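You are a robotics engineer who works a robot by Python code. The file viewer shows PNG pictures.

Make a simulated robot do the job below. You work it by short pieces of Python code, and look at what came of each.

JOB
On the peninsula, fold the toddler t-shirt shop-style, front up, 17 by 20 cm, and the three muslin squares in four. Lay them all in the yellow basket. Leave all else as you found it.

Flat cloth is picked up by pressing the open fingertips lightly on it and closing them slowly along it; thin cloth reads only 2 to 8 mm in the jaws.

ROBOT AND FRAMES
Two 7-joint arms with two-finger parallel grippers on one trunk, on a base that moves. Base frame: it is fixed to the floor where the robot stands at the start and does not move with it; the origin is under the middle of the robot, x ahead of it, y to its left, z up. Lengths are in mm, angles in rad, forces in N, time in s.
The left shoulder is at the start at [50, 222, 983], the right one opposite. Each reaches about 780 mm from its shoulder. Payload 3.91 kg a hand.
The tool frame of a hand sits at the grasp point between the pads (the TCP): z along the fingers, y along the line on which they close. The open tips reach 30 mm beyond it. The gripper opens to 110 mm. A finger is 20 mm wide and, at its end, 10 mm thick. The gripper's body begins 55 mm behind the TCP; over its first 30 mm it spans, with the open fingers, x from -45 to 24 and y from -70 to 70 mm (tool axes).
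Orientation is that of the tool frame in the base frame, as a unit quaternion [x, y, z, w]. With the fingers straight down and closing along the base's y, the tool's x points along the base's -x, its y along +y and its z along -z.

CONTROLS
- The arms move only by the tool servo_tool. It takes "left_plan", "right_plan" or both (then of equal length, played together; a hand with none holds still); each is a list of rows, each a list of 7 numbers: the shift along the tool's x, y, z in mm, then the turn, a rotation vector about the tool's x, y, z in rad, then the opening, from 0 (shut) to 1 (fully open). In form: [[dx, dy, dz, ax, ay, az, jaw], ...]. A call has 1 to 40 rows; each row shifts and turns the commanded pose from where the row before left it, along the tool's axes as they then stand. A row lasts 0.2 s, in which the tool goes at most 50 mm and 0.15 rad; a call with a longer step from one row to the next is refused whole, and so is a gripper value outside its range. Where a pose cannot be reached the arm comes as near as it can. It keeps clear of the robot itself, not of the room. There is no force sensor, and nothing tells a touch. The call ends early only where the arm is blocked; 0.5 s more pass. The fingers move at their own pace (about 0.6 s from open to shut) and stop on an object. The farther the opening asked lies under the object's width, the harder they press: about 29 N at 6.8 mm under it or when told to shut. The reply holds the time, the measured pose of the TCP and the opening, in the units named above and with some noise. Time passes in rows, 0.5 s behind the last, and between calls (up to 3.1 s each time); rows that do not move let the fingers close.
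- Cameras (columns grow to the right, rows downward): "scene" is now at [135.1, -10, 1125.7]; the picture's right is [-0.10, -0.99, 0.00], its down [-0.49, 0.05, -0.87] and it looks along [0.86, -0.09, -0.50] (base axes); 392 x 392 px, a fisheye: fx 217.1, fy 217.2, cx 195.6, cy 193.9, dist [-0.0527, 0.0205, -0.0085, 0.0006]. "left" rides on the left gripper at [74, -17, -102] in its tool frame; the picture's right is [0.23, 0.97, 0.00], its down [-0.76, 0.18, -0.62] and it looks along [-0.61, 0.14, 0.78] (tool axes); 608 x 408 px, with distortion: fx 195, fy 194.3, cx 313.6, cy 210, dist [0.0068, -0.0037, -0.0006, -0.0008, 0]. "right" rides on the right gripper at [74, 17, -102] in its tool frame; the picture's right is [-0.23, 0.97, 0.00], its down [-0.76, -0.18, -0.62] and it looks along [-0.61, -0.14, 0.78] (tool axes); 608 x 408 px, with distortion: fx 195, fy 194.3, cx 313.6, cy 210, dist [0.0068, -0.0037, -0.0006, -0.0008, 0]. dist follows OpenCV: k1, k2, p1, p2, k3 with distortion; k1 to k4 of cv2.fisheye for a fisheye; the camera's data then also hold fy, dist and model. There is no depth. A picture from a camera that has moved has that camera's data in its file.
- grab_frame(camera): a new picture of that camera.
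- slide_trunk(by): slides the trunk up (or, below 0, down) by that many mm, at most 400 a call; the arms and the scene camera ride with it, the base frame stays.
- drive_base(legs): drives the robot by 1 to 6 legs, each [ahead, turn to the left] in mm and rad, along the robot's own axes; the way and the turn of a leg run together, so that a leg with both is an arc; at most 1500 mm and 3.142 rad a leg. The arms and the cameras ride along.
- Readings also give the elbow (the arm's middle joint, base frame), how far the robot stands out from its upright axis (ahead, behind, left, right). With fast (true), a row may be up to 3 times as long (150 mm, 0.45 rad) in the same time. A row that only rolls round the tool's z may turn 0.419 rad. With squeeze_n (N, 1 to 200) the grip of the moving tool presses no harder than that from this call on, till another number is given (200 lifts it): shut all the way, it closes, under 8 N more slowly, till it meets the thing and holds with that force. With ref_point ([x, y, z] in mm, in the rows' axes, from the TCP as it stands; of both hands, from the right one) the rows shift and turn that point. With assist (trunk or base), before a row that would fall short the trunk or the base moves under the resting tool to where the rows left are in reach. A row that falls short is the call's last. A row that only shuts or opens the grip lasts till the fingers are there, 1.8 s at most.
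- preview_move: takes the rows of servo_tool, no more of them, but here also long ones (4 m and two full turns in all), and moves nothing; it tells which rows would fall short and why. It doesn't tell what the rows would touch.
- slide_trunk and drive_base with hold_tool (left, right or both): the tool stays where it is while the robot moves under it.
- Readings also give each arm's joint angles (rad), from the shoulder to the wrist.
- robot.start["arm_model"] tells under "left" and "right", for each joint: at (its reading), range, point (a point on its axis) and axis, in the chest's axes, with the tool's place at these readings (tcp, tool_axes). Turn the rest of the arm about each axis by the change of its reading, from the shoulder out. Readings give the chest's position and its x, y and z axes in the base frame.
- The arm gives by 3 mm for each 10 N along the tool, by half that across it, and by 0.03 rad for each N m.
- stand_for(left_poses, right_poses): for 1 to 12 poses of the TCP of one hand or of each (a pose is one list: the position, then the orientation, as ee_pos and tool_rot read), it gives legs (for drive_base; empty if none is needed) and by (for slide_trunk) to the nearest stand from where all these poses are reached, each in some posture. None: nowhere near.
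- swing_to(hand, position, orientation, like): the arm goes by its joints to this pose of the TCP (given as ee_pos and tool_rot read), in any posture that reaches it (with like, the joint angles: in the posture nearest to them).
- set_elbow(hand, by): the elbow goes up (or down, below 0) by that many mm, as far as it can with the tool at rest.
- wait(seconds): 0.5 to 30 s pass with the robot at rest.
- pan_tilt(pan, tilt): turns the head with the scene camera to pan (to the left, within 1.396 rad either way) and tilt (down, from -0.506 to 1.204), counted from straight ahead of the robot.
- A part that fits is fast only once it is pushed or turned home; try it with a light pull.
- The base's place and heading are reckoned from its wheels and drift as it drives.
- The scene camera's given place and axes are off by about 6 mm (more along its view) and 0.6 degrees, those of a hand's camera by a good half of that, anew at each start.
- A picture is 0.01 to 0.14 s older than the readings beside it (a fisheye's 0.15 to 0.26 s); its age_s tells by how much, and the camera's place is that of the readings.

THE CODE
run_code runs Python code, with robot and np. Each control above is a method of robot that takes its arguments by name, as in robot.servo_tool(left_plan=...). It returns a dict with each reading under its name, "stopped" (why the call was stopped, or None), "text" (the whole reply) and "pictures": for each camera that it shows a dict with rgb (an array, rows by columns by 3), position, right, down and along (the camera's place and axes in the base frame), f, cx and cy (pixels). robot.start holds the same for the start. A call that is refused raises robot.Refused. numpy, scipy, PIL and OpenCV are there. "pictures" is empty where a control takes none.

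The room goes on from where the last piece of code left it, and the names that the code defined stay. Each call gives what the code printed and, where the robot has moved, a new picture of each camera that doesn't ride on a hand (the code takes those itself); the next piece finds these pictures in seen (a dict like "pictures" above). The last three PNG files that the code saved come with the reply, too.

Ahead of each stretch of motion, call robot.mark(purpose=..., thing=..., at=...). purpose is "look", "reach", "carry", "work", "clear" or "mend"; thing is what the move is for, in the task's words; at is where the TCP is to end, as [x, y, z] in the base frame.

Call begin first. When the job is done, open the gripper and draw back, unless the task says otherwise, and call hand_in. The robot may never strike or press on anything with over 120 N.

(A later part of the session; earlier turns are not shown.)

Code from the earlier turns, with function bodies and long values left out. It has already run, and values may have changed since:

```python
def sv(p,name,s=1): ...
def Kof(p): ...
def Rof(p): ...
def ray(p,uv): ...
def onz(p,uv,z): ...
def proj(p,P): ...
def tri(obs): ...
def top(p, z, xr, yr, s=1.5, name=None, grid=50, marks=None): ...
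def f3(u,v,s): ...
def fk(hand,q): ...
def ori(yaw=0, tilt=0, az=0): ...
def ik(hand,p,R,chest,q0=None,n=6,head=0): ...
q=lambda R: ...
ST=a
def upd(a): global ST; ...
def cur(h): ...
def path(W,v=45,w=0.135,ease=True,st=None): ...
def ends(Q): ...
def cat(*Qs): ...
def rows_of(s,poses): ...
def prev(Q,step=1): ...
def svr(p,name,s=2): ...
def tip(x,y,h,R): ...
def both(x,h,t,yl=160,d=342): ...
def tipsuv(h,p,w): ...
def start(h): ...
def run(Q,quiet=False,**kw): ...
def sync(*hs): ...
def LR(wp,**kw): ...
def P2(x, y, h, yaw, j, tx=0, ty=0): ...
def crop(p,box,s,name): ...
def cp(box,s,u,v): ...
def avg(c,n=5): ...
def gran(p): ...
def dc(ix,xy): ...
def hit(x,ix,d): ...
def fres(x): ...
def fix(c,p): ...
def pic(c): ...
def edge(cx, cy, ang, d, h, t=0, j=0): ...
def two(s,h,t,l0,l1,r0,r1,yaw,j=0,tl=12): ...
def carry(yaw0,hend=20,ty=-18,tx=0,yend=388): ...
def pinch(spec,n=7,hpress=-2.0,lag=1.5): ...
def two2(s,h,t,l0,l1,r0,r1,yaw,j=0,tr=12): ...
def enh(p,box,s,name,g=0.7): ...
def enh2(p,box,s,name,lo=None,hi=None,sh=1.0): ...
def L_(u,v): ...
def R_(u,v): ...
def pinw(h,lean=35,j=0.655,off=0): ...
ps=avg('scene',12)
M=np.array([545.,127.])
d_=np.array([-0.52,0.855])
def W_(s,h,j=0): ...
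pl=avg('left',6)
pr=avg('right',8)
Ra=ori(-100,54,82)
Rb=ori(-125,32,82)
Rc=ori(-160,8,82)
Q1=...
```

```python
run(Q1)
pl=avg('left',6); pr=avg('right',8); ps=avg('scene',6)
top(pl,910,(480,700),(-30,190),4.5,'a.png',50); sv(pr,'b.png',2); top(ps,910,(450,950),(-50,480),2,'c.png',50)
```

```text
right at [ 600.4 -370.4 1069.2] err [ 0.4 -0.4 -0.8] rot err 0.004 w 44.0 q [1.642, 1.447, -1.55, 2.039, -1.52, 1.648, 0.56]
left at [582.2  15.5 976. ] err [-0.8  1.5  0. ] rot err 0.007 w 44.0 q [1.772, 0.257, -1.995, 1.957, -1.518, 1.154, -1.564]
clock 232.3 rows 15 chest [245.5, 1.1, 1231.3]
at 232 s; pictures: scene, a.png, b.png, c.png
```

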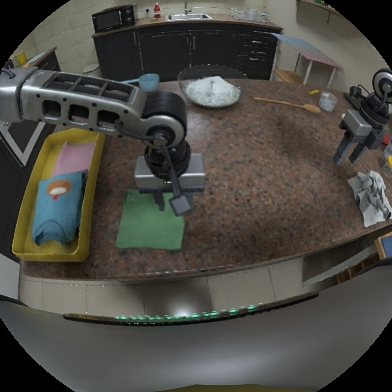

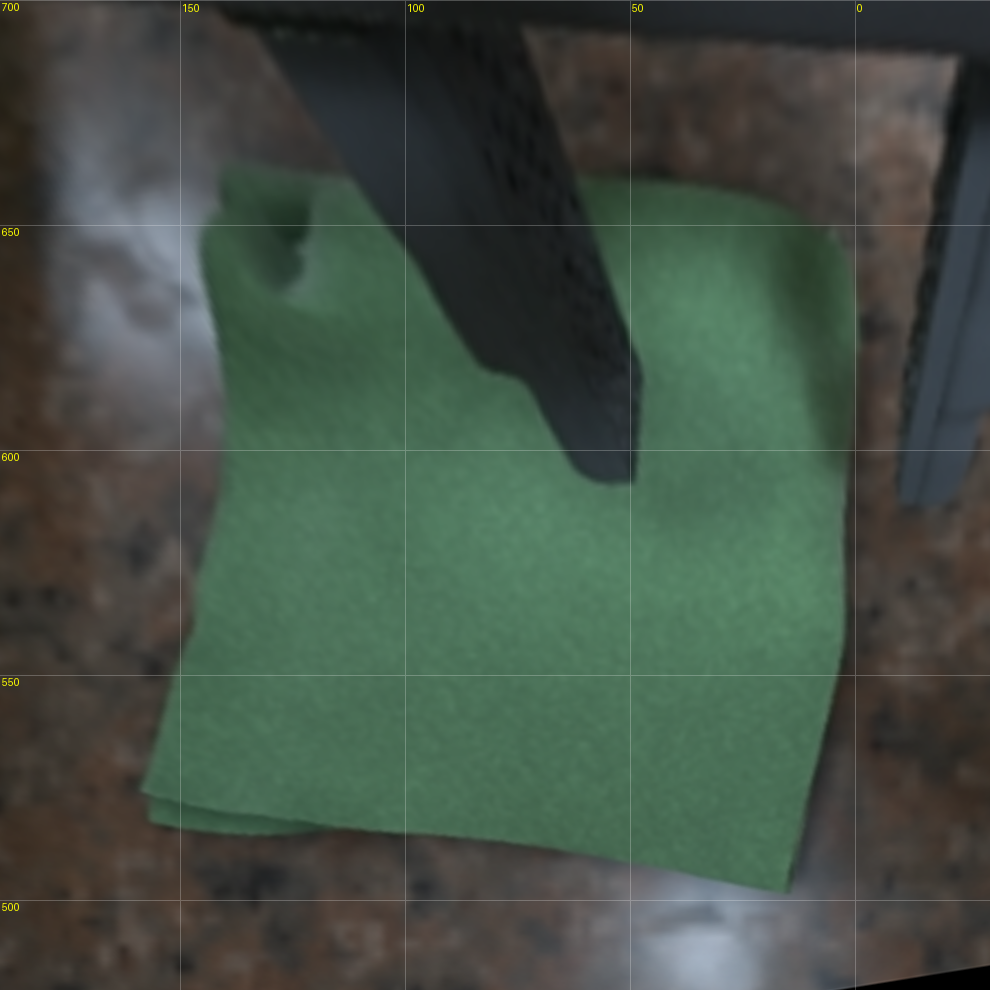

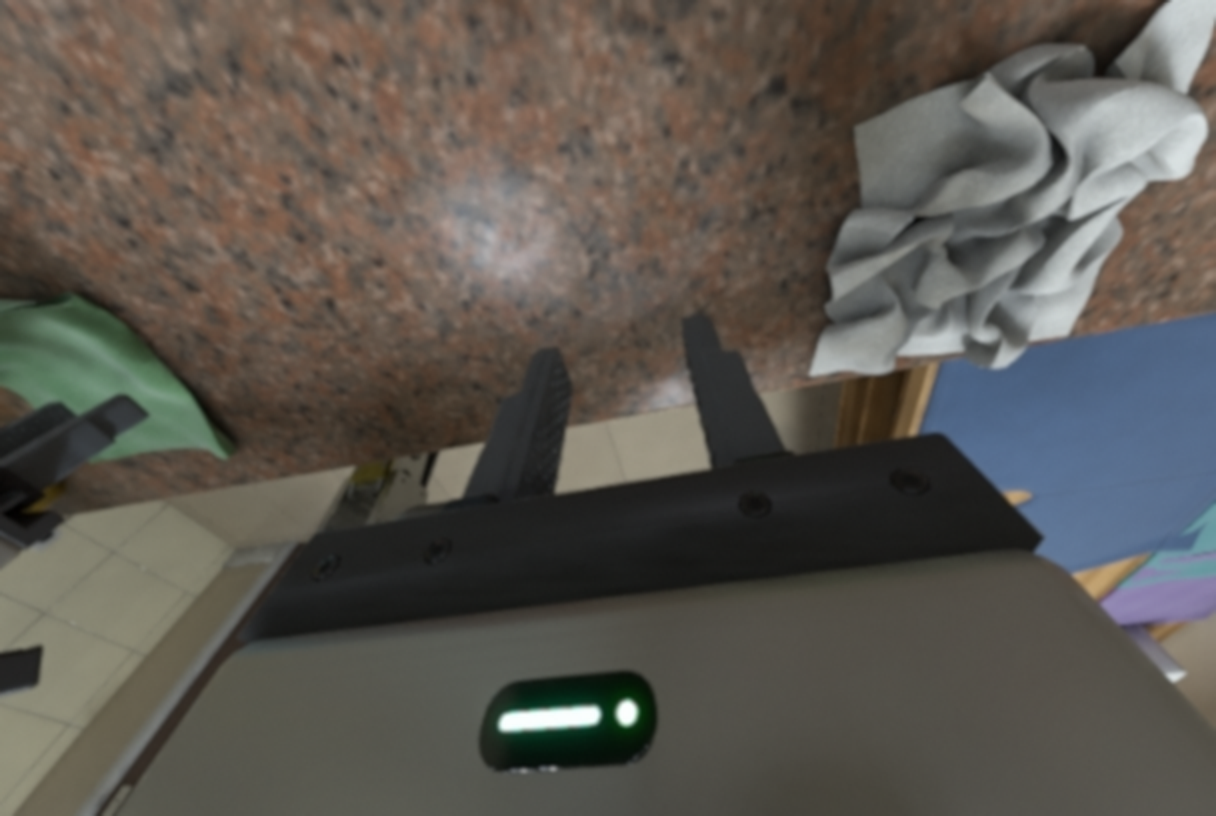

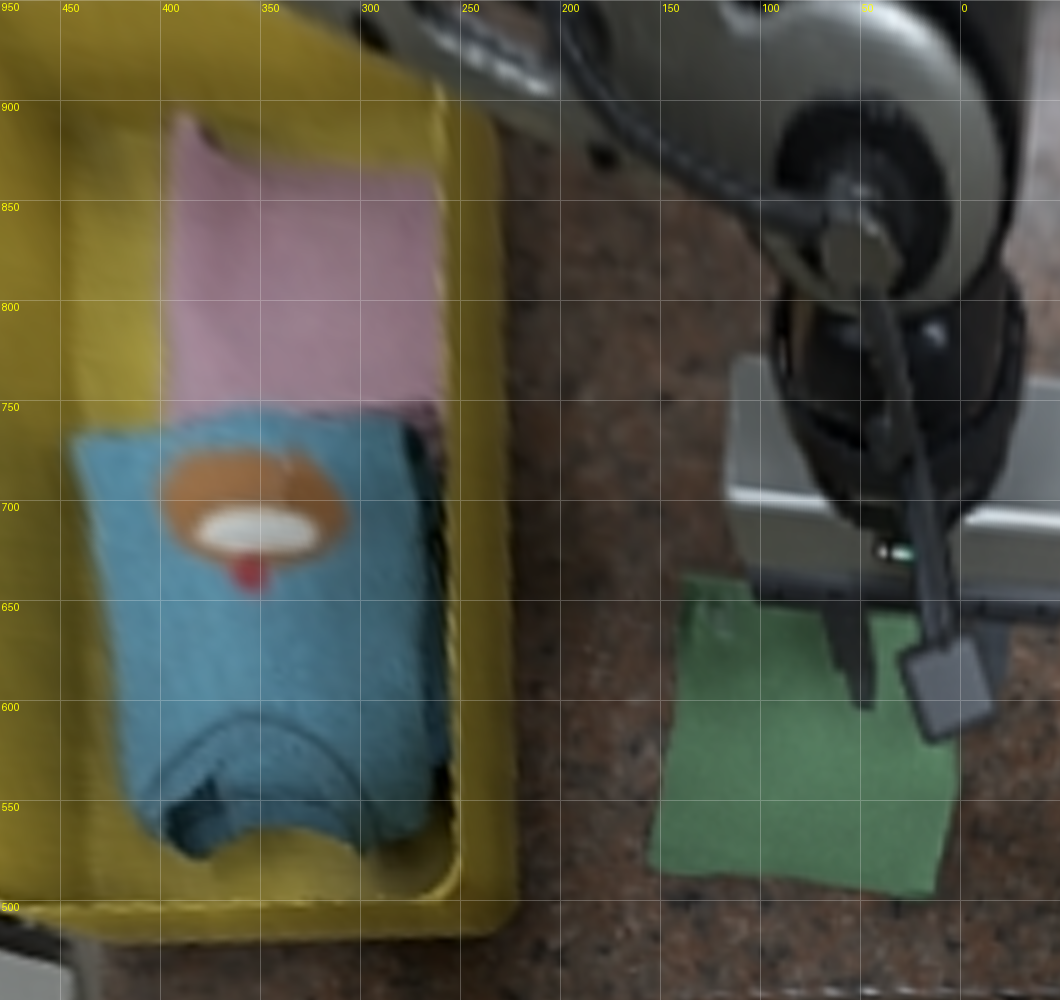

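```python
Rg=P2(0,0,0,-5,0,0,2)[1]
QA=path({'left':[P2(581,13,14,-5,0.4,0,2),P2(581,13,-0.5,-5,0.4,0,2)]},v=[22,8])
QB=pinch({'left':(581,13,582.7,32,Rg,0.4)},n=7,hpress=-0.5,lag=0.3)
QC=path({'left':[P2(583,36,18,-5,0,0,2),P2(585,52,50,-4,0,0,0)]},v=[12,22],st=ends(QB))
Q=cat(QA,QB,QC); print(len(Q['left']),prev(Q)['text'][:200])
run(Q)
pl=avg('left',6); pr=avg('right',8); ps=avg('scene',6)
sv(pl,'a.png',2); enh(pr,(0,110,150,260),7,'b.png',1.0); enh(ps,(100,160,210,260),9,'c.png',1.0)
```

```text
preview 19 rows, step 1 : every row is in reach
19 every row is in reach
left at [583.8  53.4 979.6] err [-1.2  1.4 -0.4] rot err 0.008 w 2.6 q [1.798, 0.379, -2.032, 2.039, -1.541, 1.143, -1.611]
clock 241.5 rows 19 chest [245.6, 1.2, 1233.7]
at 242 s; pictures: scene, a.png, b.png, c.png
```

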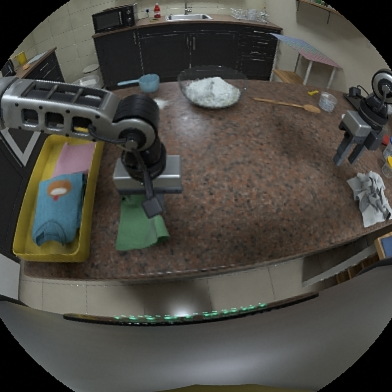

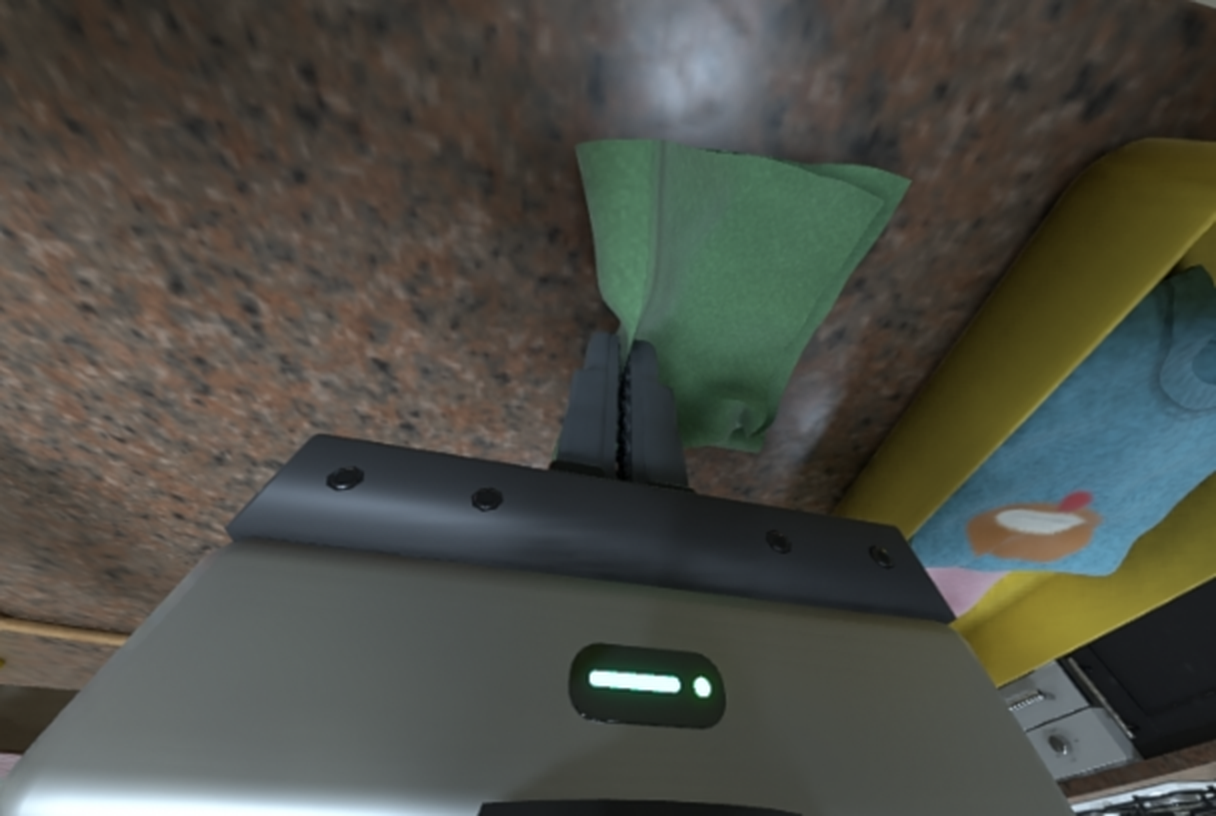

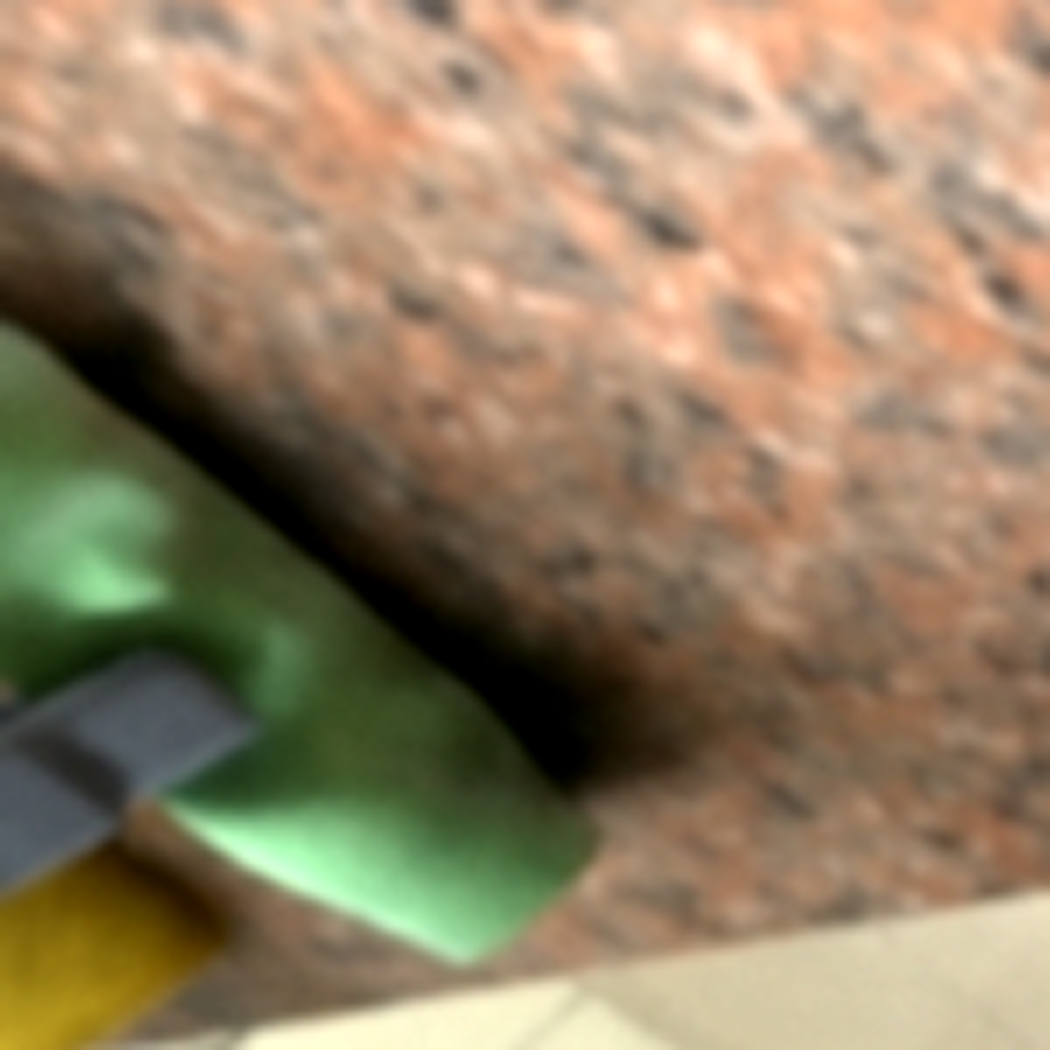

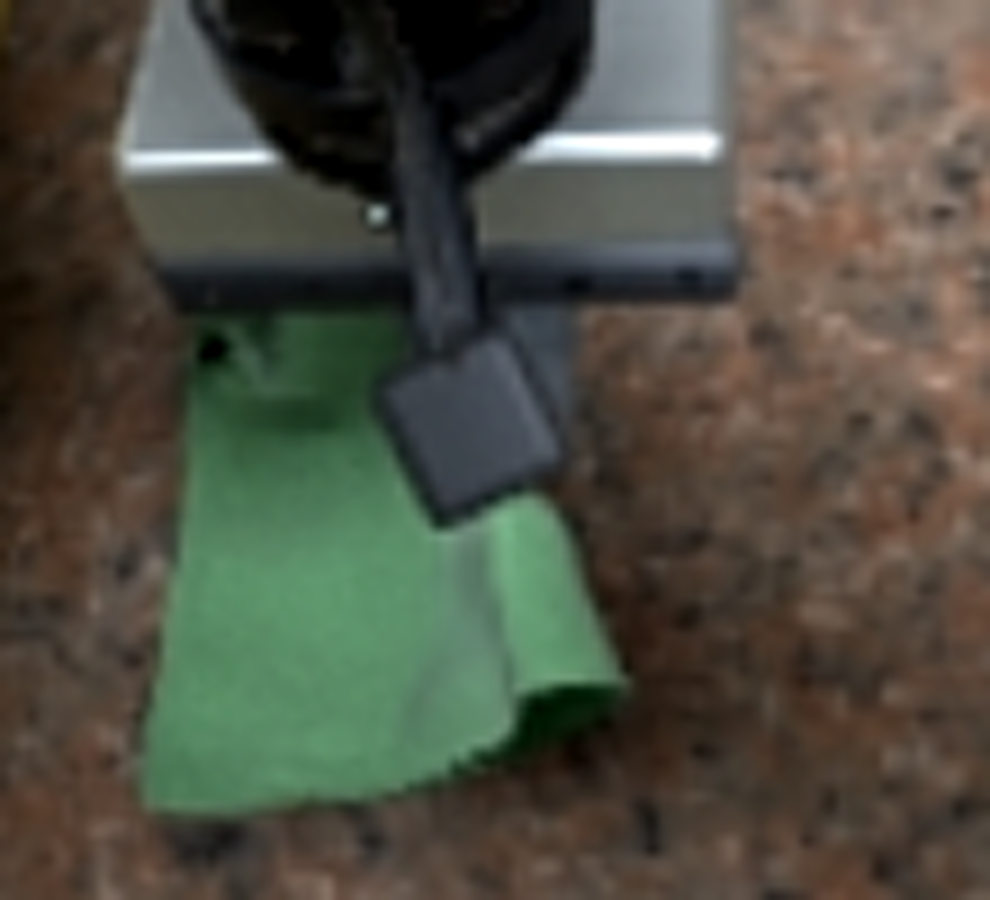

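```python
pl=avg('left',12); ps=avg('scene',20); pr=avg('right',12)
enh2(ps,(110,212,178,258),17,'a.png',sh=1.2); enh(pl,(270,55,470,235),6,'b.png',1.0)
def L_(u,v): return (u/2,v/2)
def S_(u,v): return (100+(u+.5)/9-.5,160+(v+.5)/9-.5)
def R_(u,v): return (0+(u+.5)/7-.5,110+(v+.5)/7-.5)
print('outer near end',tri([(pl,L_(577,146)),(ps,S_(628,685))]),tri([(pl,L_(577,146)),(pr,R_(598,838))]),tri([(ps,S_(628,685)),(pr,R_(598,838))]))
print('ridge near end',tri([(pl,L_(660,141)),(ps,S_(517,695))]),tri([(pl,L_(660,141)),(pr,R_(465,962))]),tri([(ps,S_(517,695)),(pr,R_(465,962))]))
print('corners',onz(pl,L_(910,181),903),onz(pl,L_(884,200),906))
sv(pr,'c.png',2)
```

```text
outer near end (array([518.55927489,  32.3786191 , 945.56901257]), [0.8394433670797272, 0.8394433670797384]) (array([520.35664424,  32.65697919, 935.26677417]), [1.5210762093380783, 1.5210762093381296]) (array([522.51622828,  32.21289349, 936.13204163]), [0.3994527699617576, 0.39945276996169843])
ridge near end (array([512.81271453,  55.00499902, 959.48439978]), [0.9543057228116515, 0.9543057228116111]) (array([511.58976457,  55.45490748, 960.69365743]), [1.0749939123071888, 1.0749939123071766]) (array([511.6180687 ,  53.49521264, 961.66618804]), [0.47162958825974627, 0.47162958825964746])
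corners [[512.08989786 161.7526941  903.        ]] [[519.72330906 153.43690161 906.        ]]
at 242 s; pictures: a.png, b.png, c.png
```

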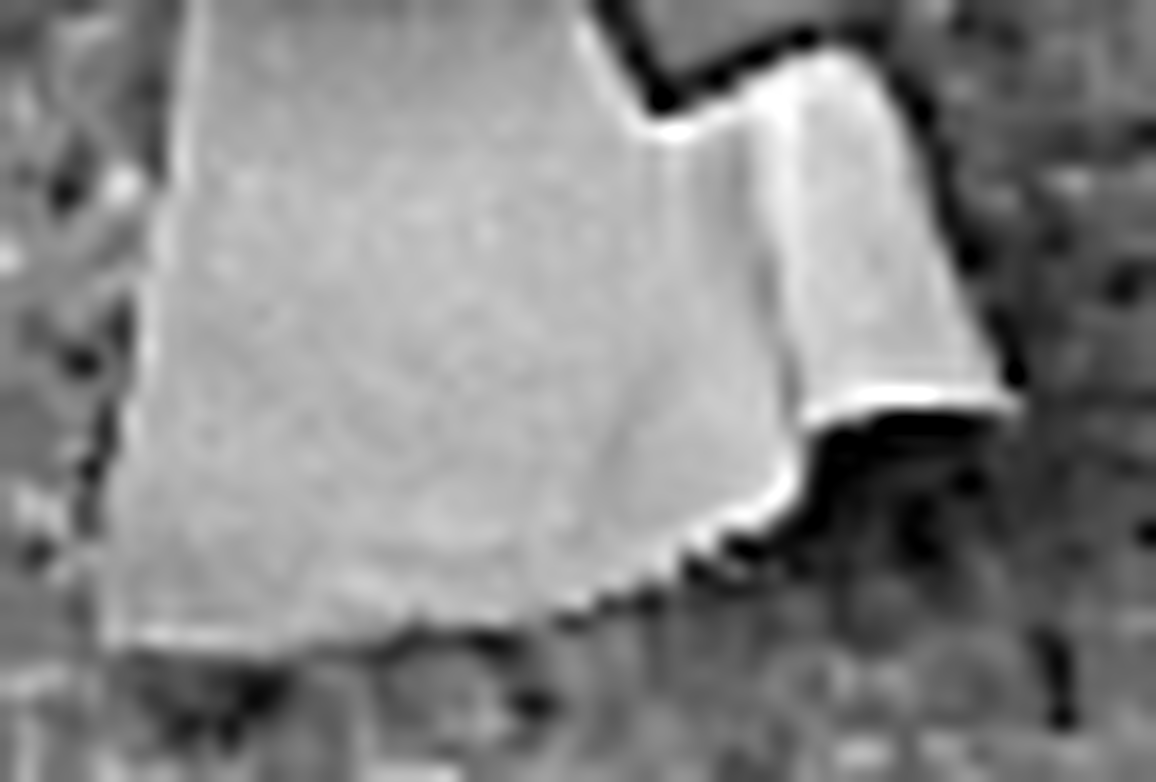

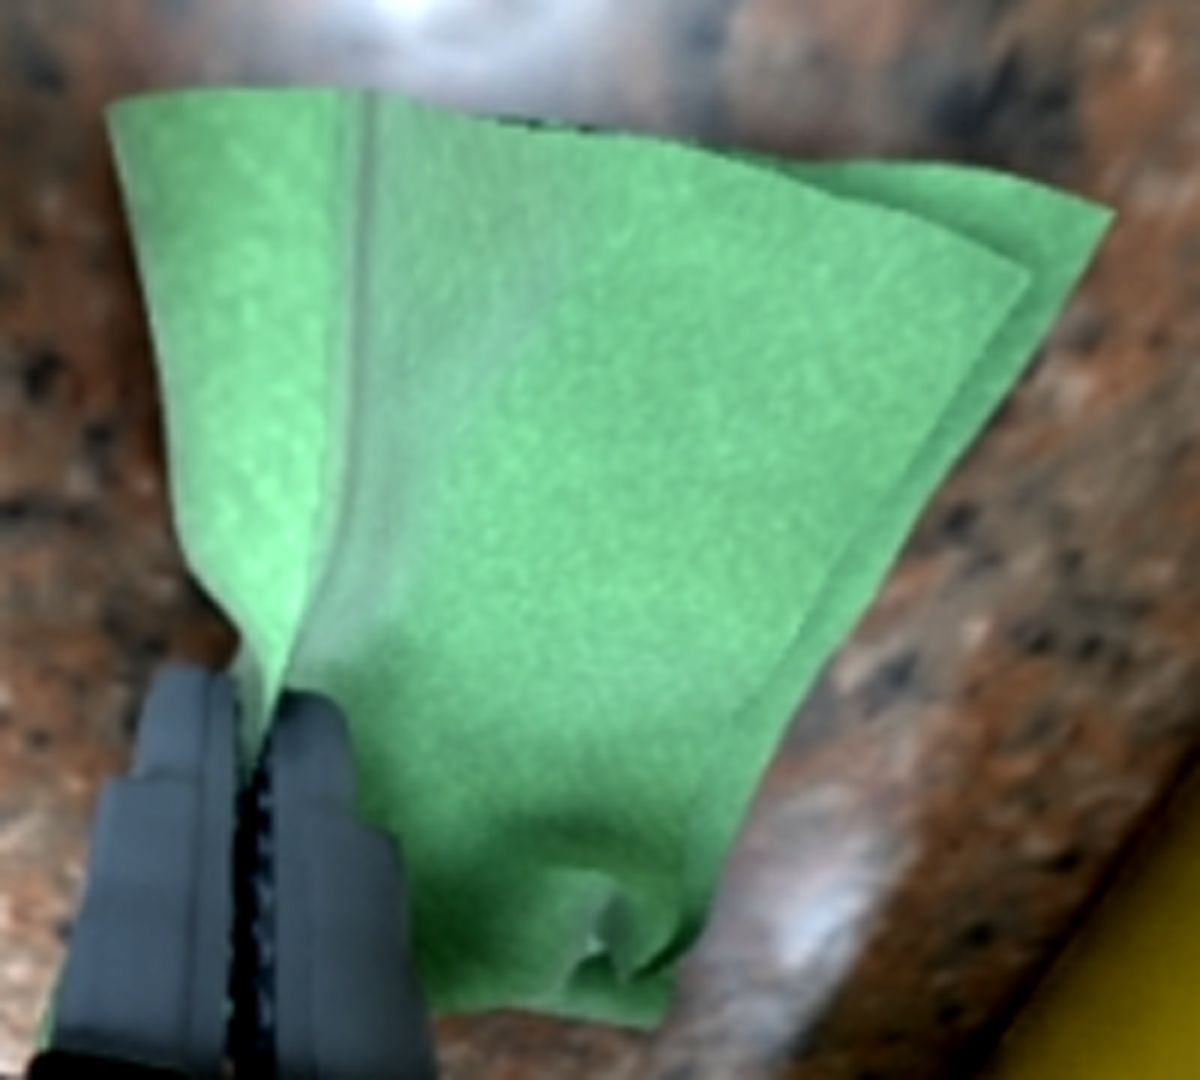

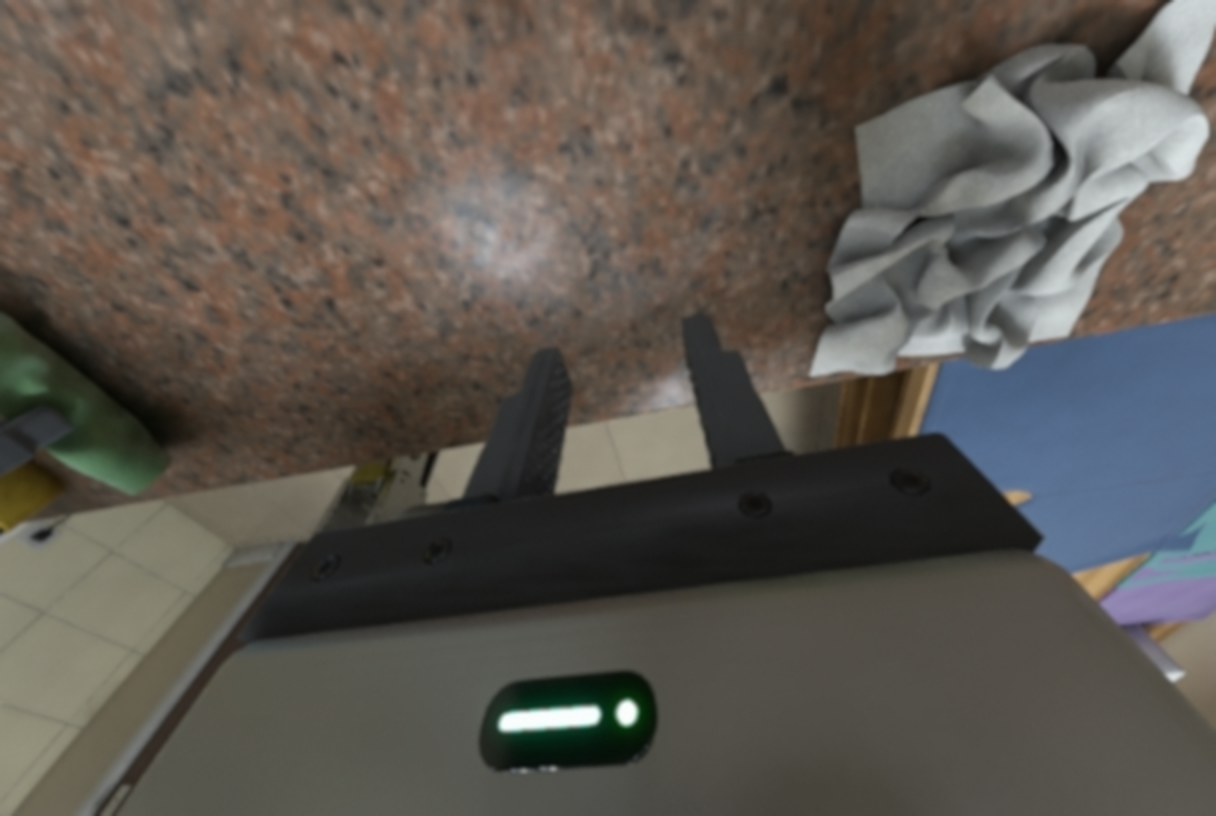

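```python
Q1=path({'left':[P2(584,43,26,-5,0),P2(583,38,10,-5,0),P2(582,27,10,-5,0.22),P2(582,24,30,-5,0.3),P2(586,65,52,-3,0.34),P2(590,114,44,-3,0.34)]},v=[22,12,5,20,35,35])
robot.mark(purpose='mend',thing='green muslin square',at=Q1['left'][-1][0].round().tolist())
print(len(Q1['left']),prev(Q1)['text'][:100])
run(Q1)
pl=avg('left',8); ps=avg('scene',6)
top(pl,906,(480,700),(-30,190),4.5,'a.png',50); sv(pl,'b.png',2); enh2(ps,(112,180,192,256),13,'c.png')
```

```text
preview 10 rows, step 1 : every row is in reach
10 every row is in reach
left at [589.1 115.  973.9] err [-0.9  1.  -0.1] rot err 0.01 w 37.0 q [1.822, 0.585, -2.101, 2.122, -1.585, 1.133, -1.716]
clock 243.9 rows 10 chest [245.6, 1.2, 1232.5]
at 244 s; pictures: scene, a.png, b.png, c.png
```

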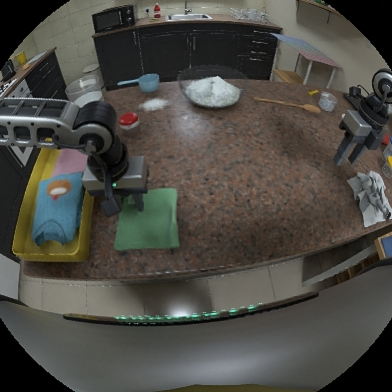

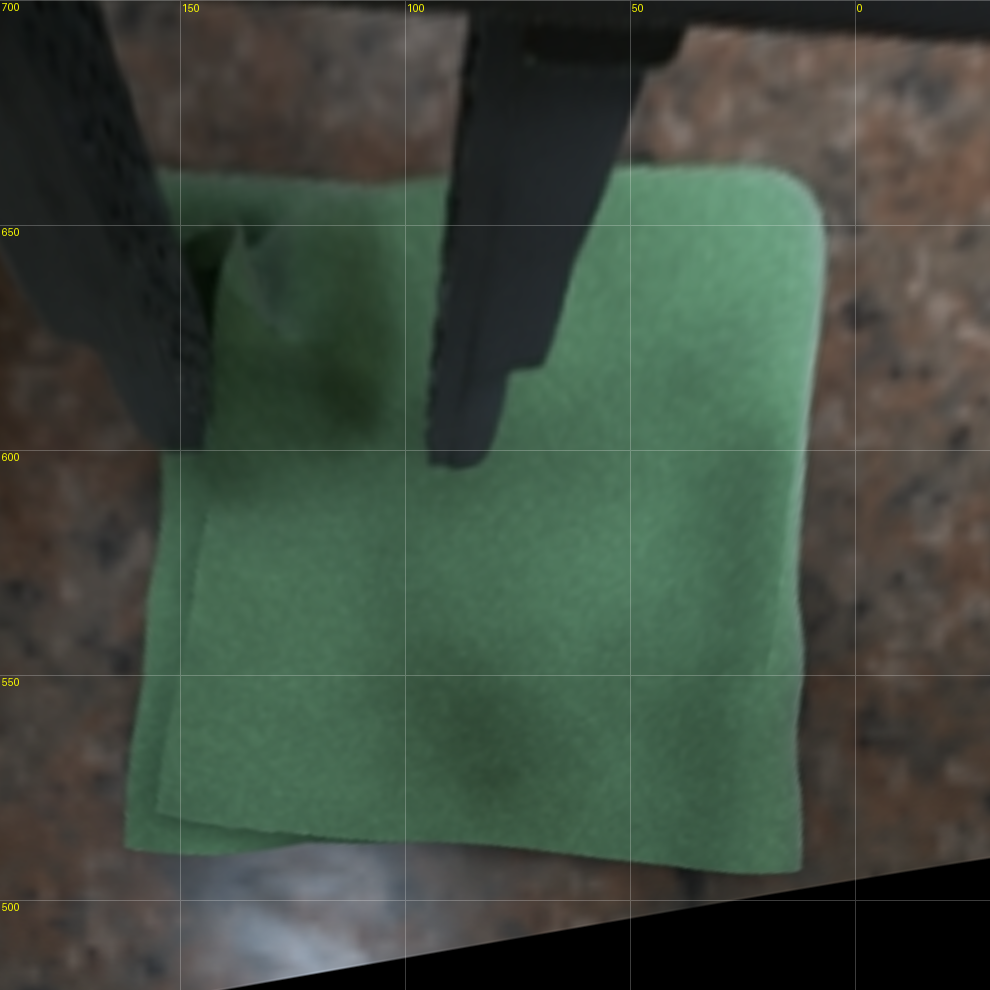

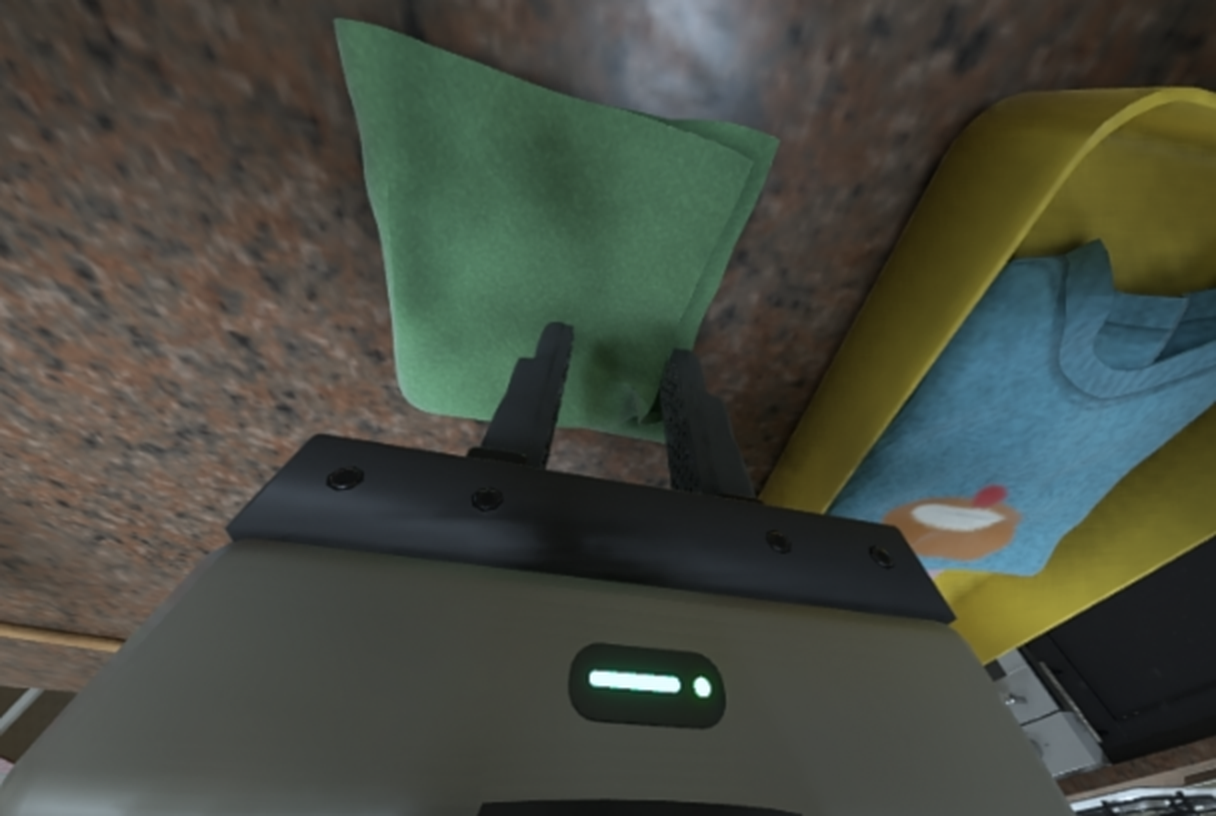

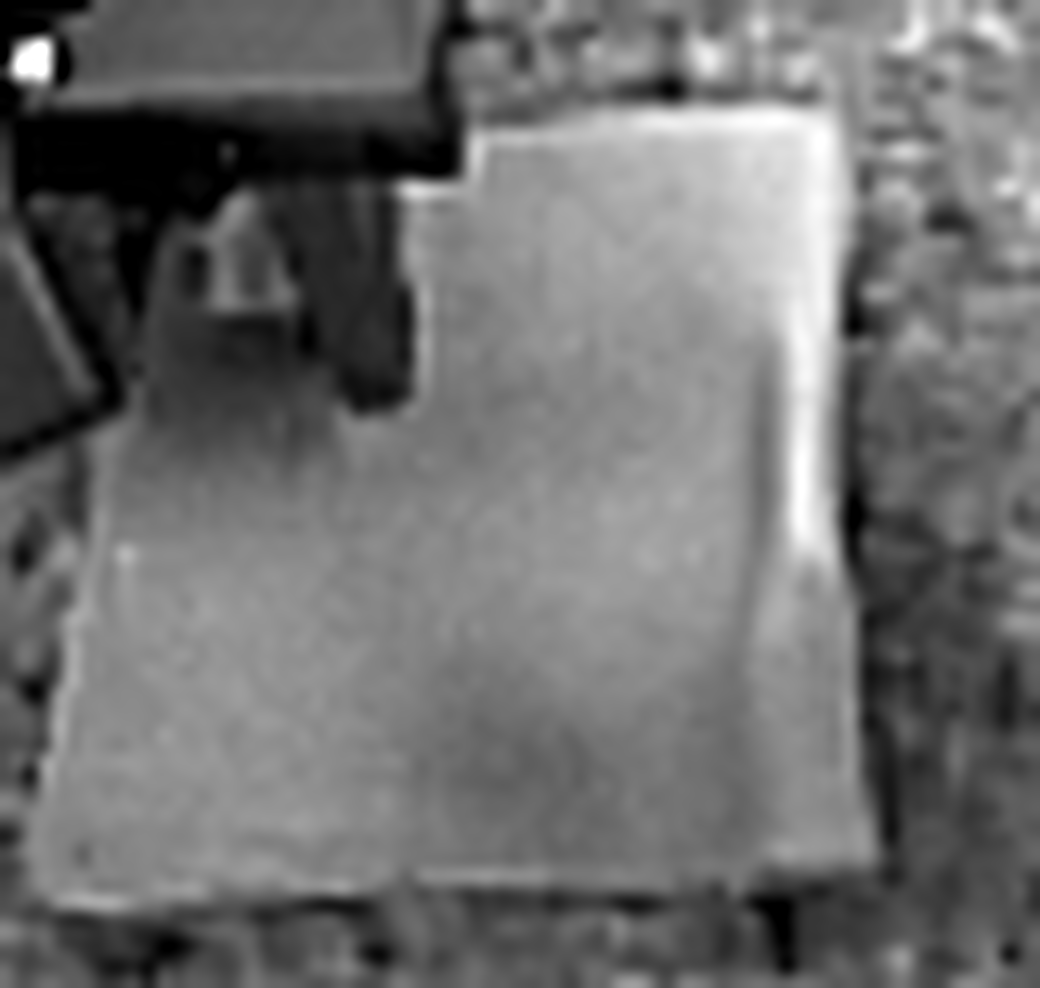

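```python
def pinch2(spec,n=7,hpress=0.0):
    # even closing; a small creep along the fingers' width keeps each row a moving one
    Q={}
    for h,(x0,y0,x1,y1,R,j0) in spec.items():
        Q[h]=[]
        for i in range(1,n+3):
            s=min(1,i/n); Q[h].append((tip(x0+(x1-x0)*s,y0+(y1-y0)*s,hpress-.06*(i%2),R),R,j0*(1-s)))
    return Q
Rg=ori(-4)
QA=path({'left':[P2(586,112,14,-4,0.33),P2(586,112,-0.3,-4,0.33)]},v=[22,8])
QB=pinch2({'left':(586,112,586,112,Rg,0.33)},n=7,hpress=-0.3)
QC=path({'left':[P2(586,110,16,-4,0),P2(586,102,42,-4,0)]},v=[12,20],st=ends(QB))
Q=cat(QA,QB,QC); robot.mark(purpose='reach',thing='green muslin square',at=QB['left'][-1][0].round().tolist())
print(len(Q['left']),prev(Q)['text'][:200])
run(Q)
pl=avg('left',8); ps=avg('scene',10)
enh(pl,(180,10,420,240),5,'a.png',1.0); enh2(ps,(105,180,192,256),12,'b.png')
```

```text
preview 18 rows, step 1 : every row is in reach
18 every row is in reach
left at [585.7 103.5 971.9] err [-0.3  1.5 -0.1] rot err 0.009 w 1.9 q [1.808, 0.548, -2.093, 2.115, -1.59, 1.127, -1.693]
clock 249.4 rows 18 chest [245.6, 1.1, 1233.3]
at 249 s; pictures: scene, a.png, b.png
```

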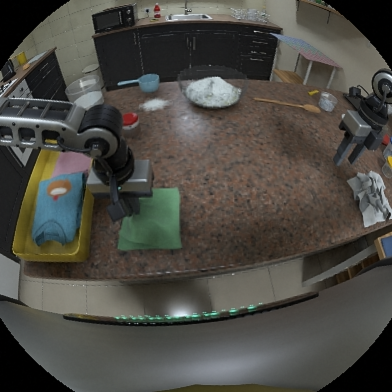

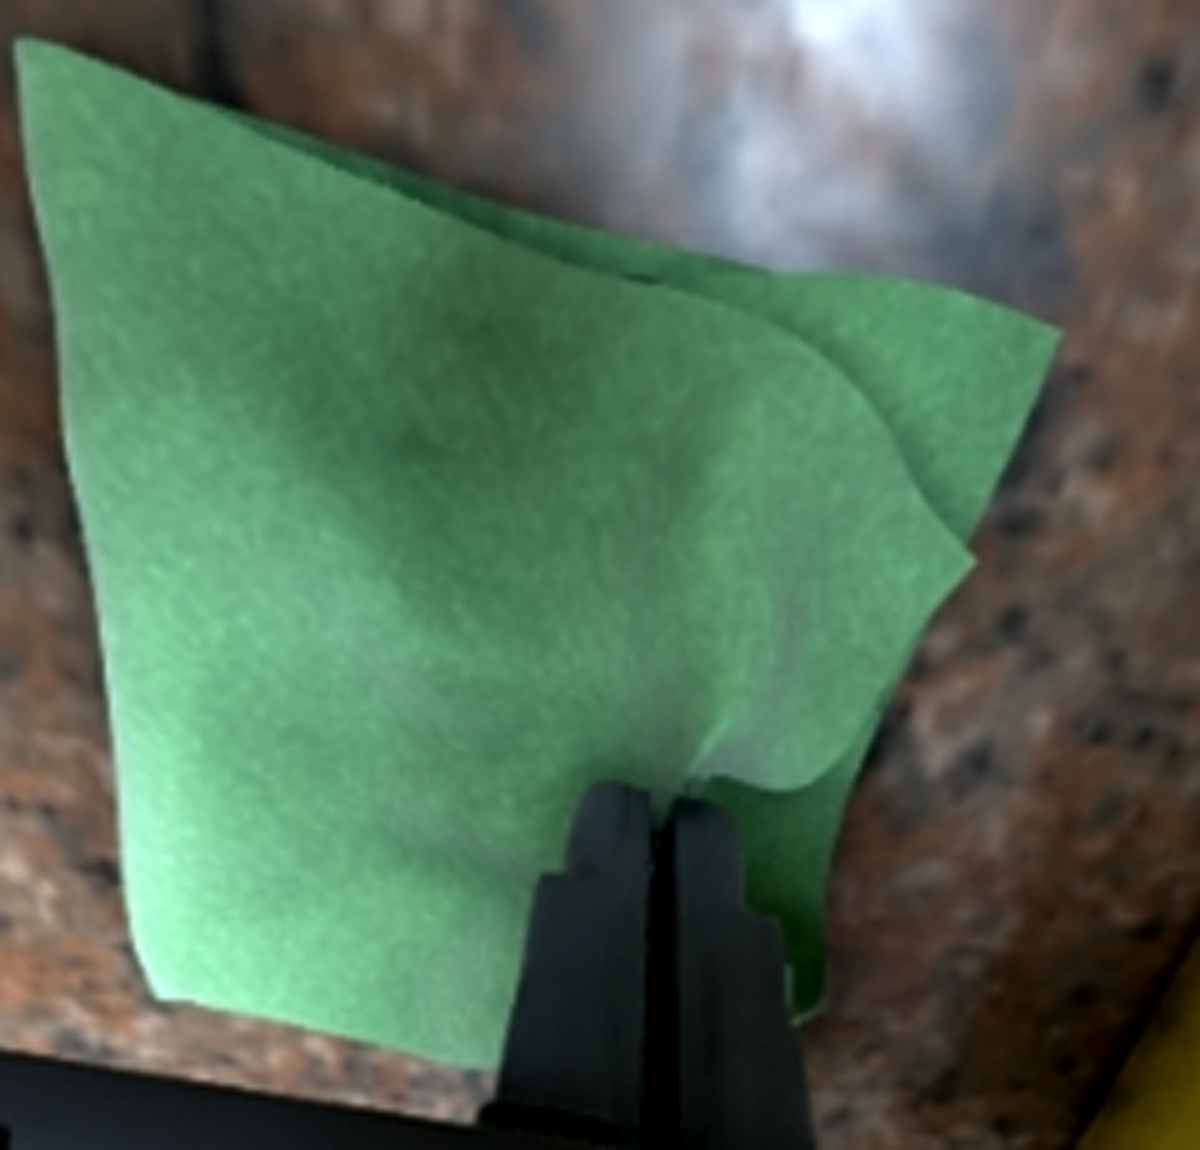

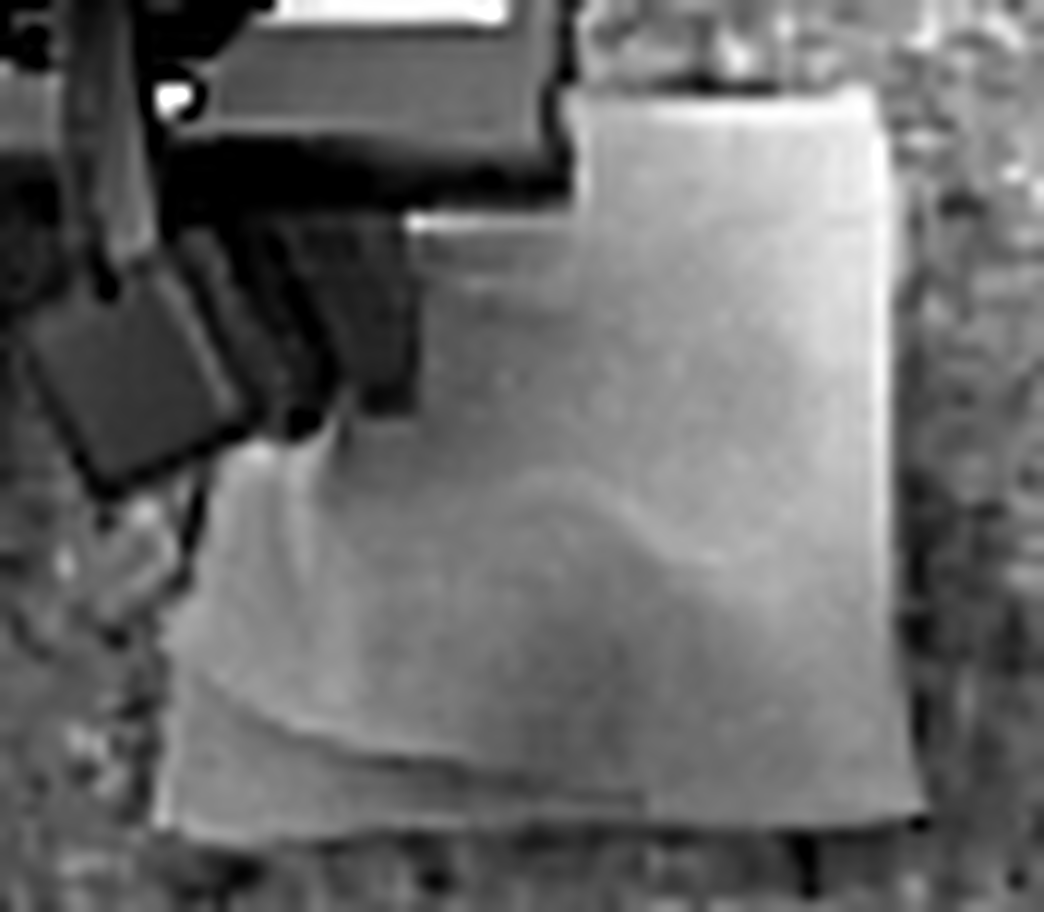

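```python
print('spine near corner',onz(pl,(180+15/5,10+38/5),908),'K3',onz(pl,(180+1060/5,10+332/5),903),'far',onz(pl,(180+160/5,10+1000/5),908))
print({k:v for k,v in ST.items() if 'stand' in k or 'out' in k})
```

```text
spine near corner [[504.52940099  12.4742075  908.        ]] K3 [[512.27996472 155.12306088 903.        ]] far [[661.18471986   6.05563177 908.        ]]
{"left joints allow a turn about the tool's z of": [1.222, -4.712], 'stands out': [460.0, 290.0, 430.0, 580.0]}
at 249 s; pictures: none, as the robot has not moved
```

```python
Q1=path({'left':[P2(586,100,22,-4,0),P2(586,99,7,-4,0),P2(586,115,7,-4,0.3),P2(586,116,26,-4,0.3),P2(580,100,48,-4,0.3)]},v=[20,12,6,20,25])
robot.mark(purpose='mend',thing='green muslin square',at=Q1['left'][-1][0].round().tolist())
run(Q1)
pl=avg('left',8); ps=avg('scene',6)
top(pl,906,(480,700),(-30,190),4.5,'a.png',50); enh(pl,(170,10,420,240),5,'b.png',1.0); enh2(ps,(105,180,192,256),12,'c.png')
```

```text
left at [579.5 101.1 978.2] err [-0.5  1.1  0.2] rot err 0.002 w 32.6 q [1.827, 0.543, -2.087, 2.143, -1.587, 1.133, -1.663]
clock 251.5 rows 8 chest [245.6, 1.1, 1233.4]
at 252 s; pictures: scene, a.png, b.png, c.png
```

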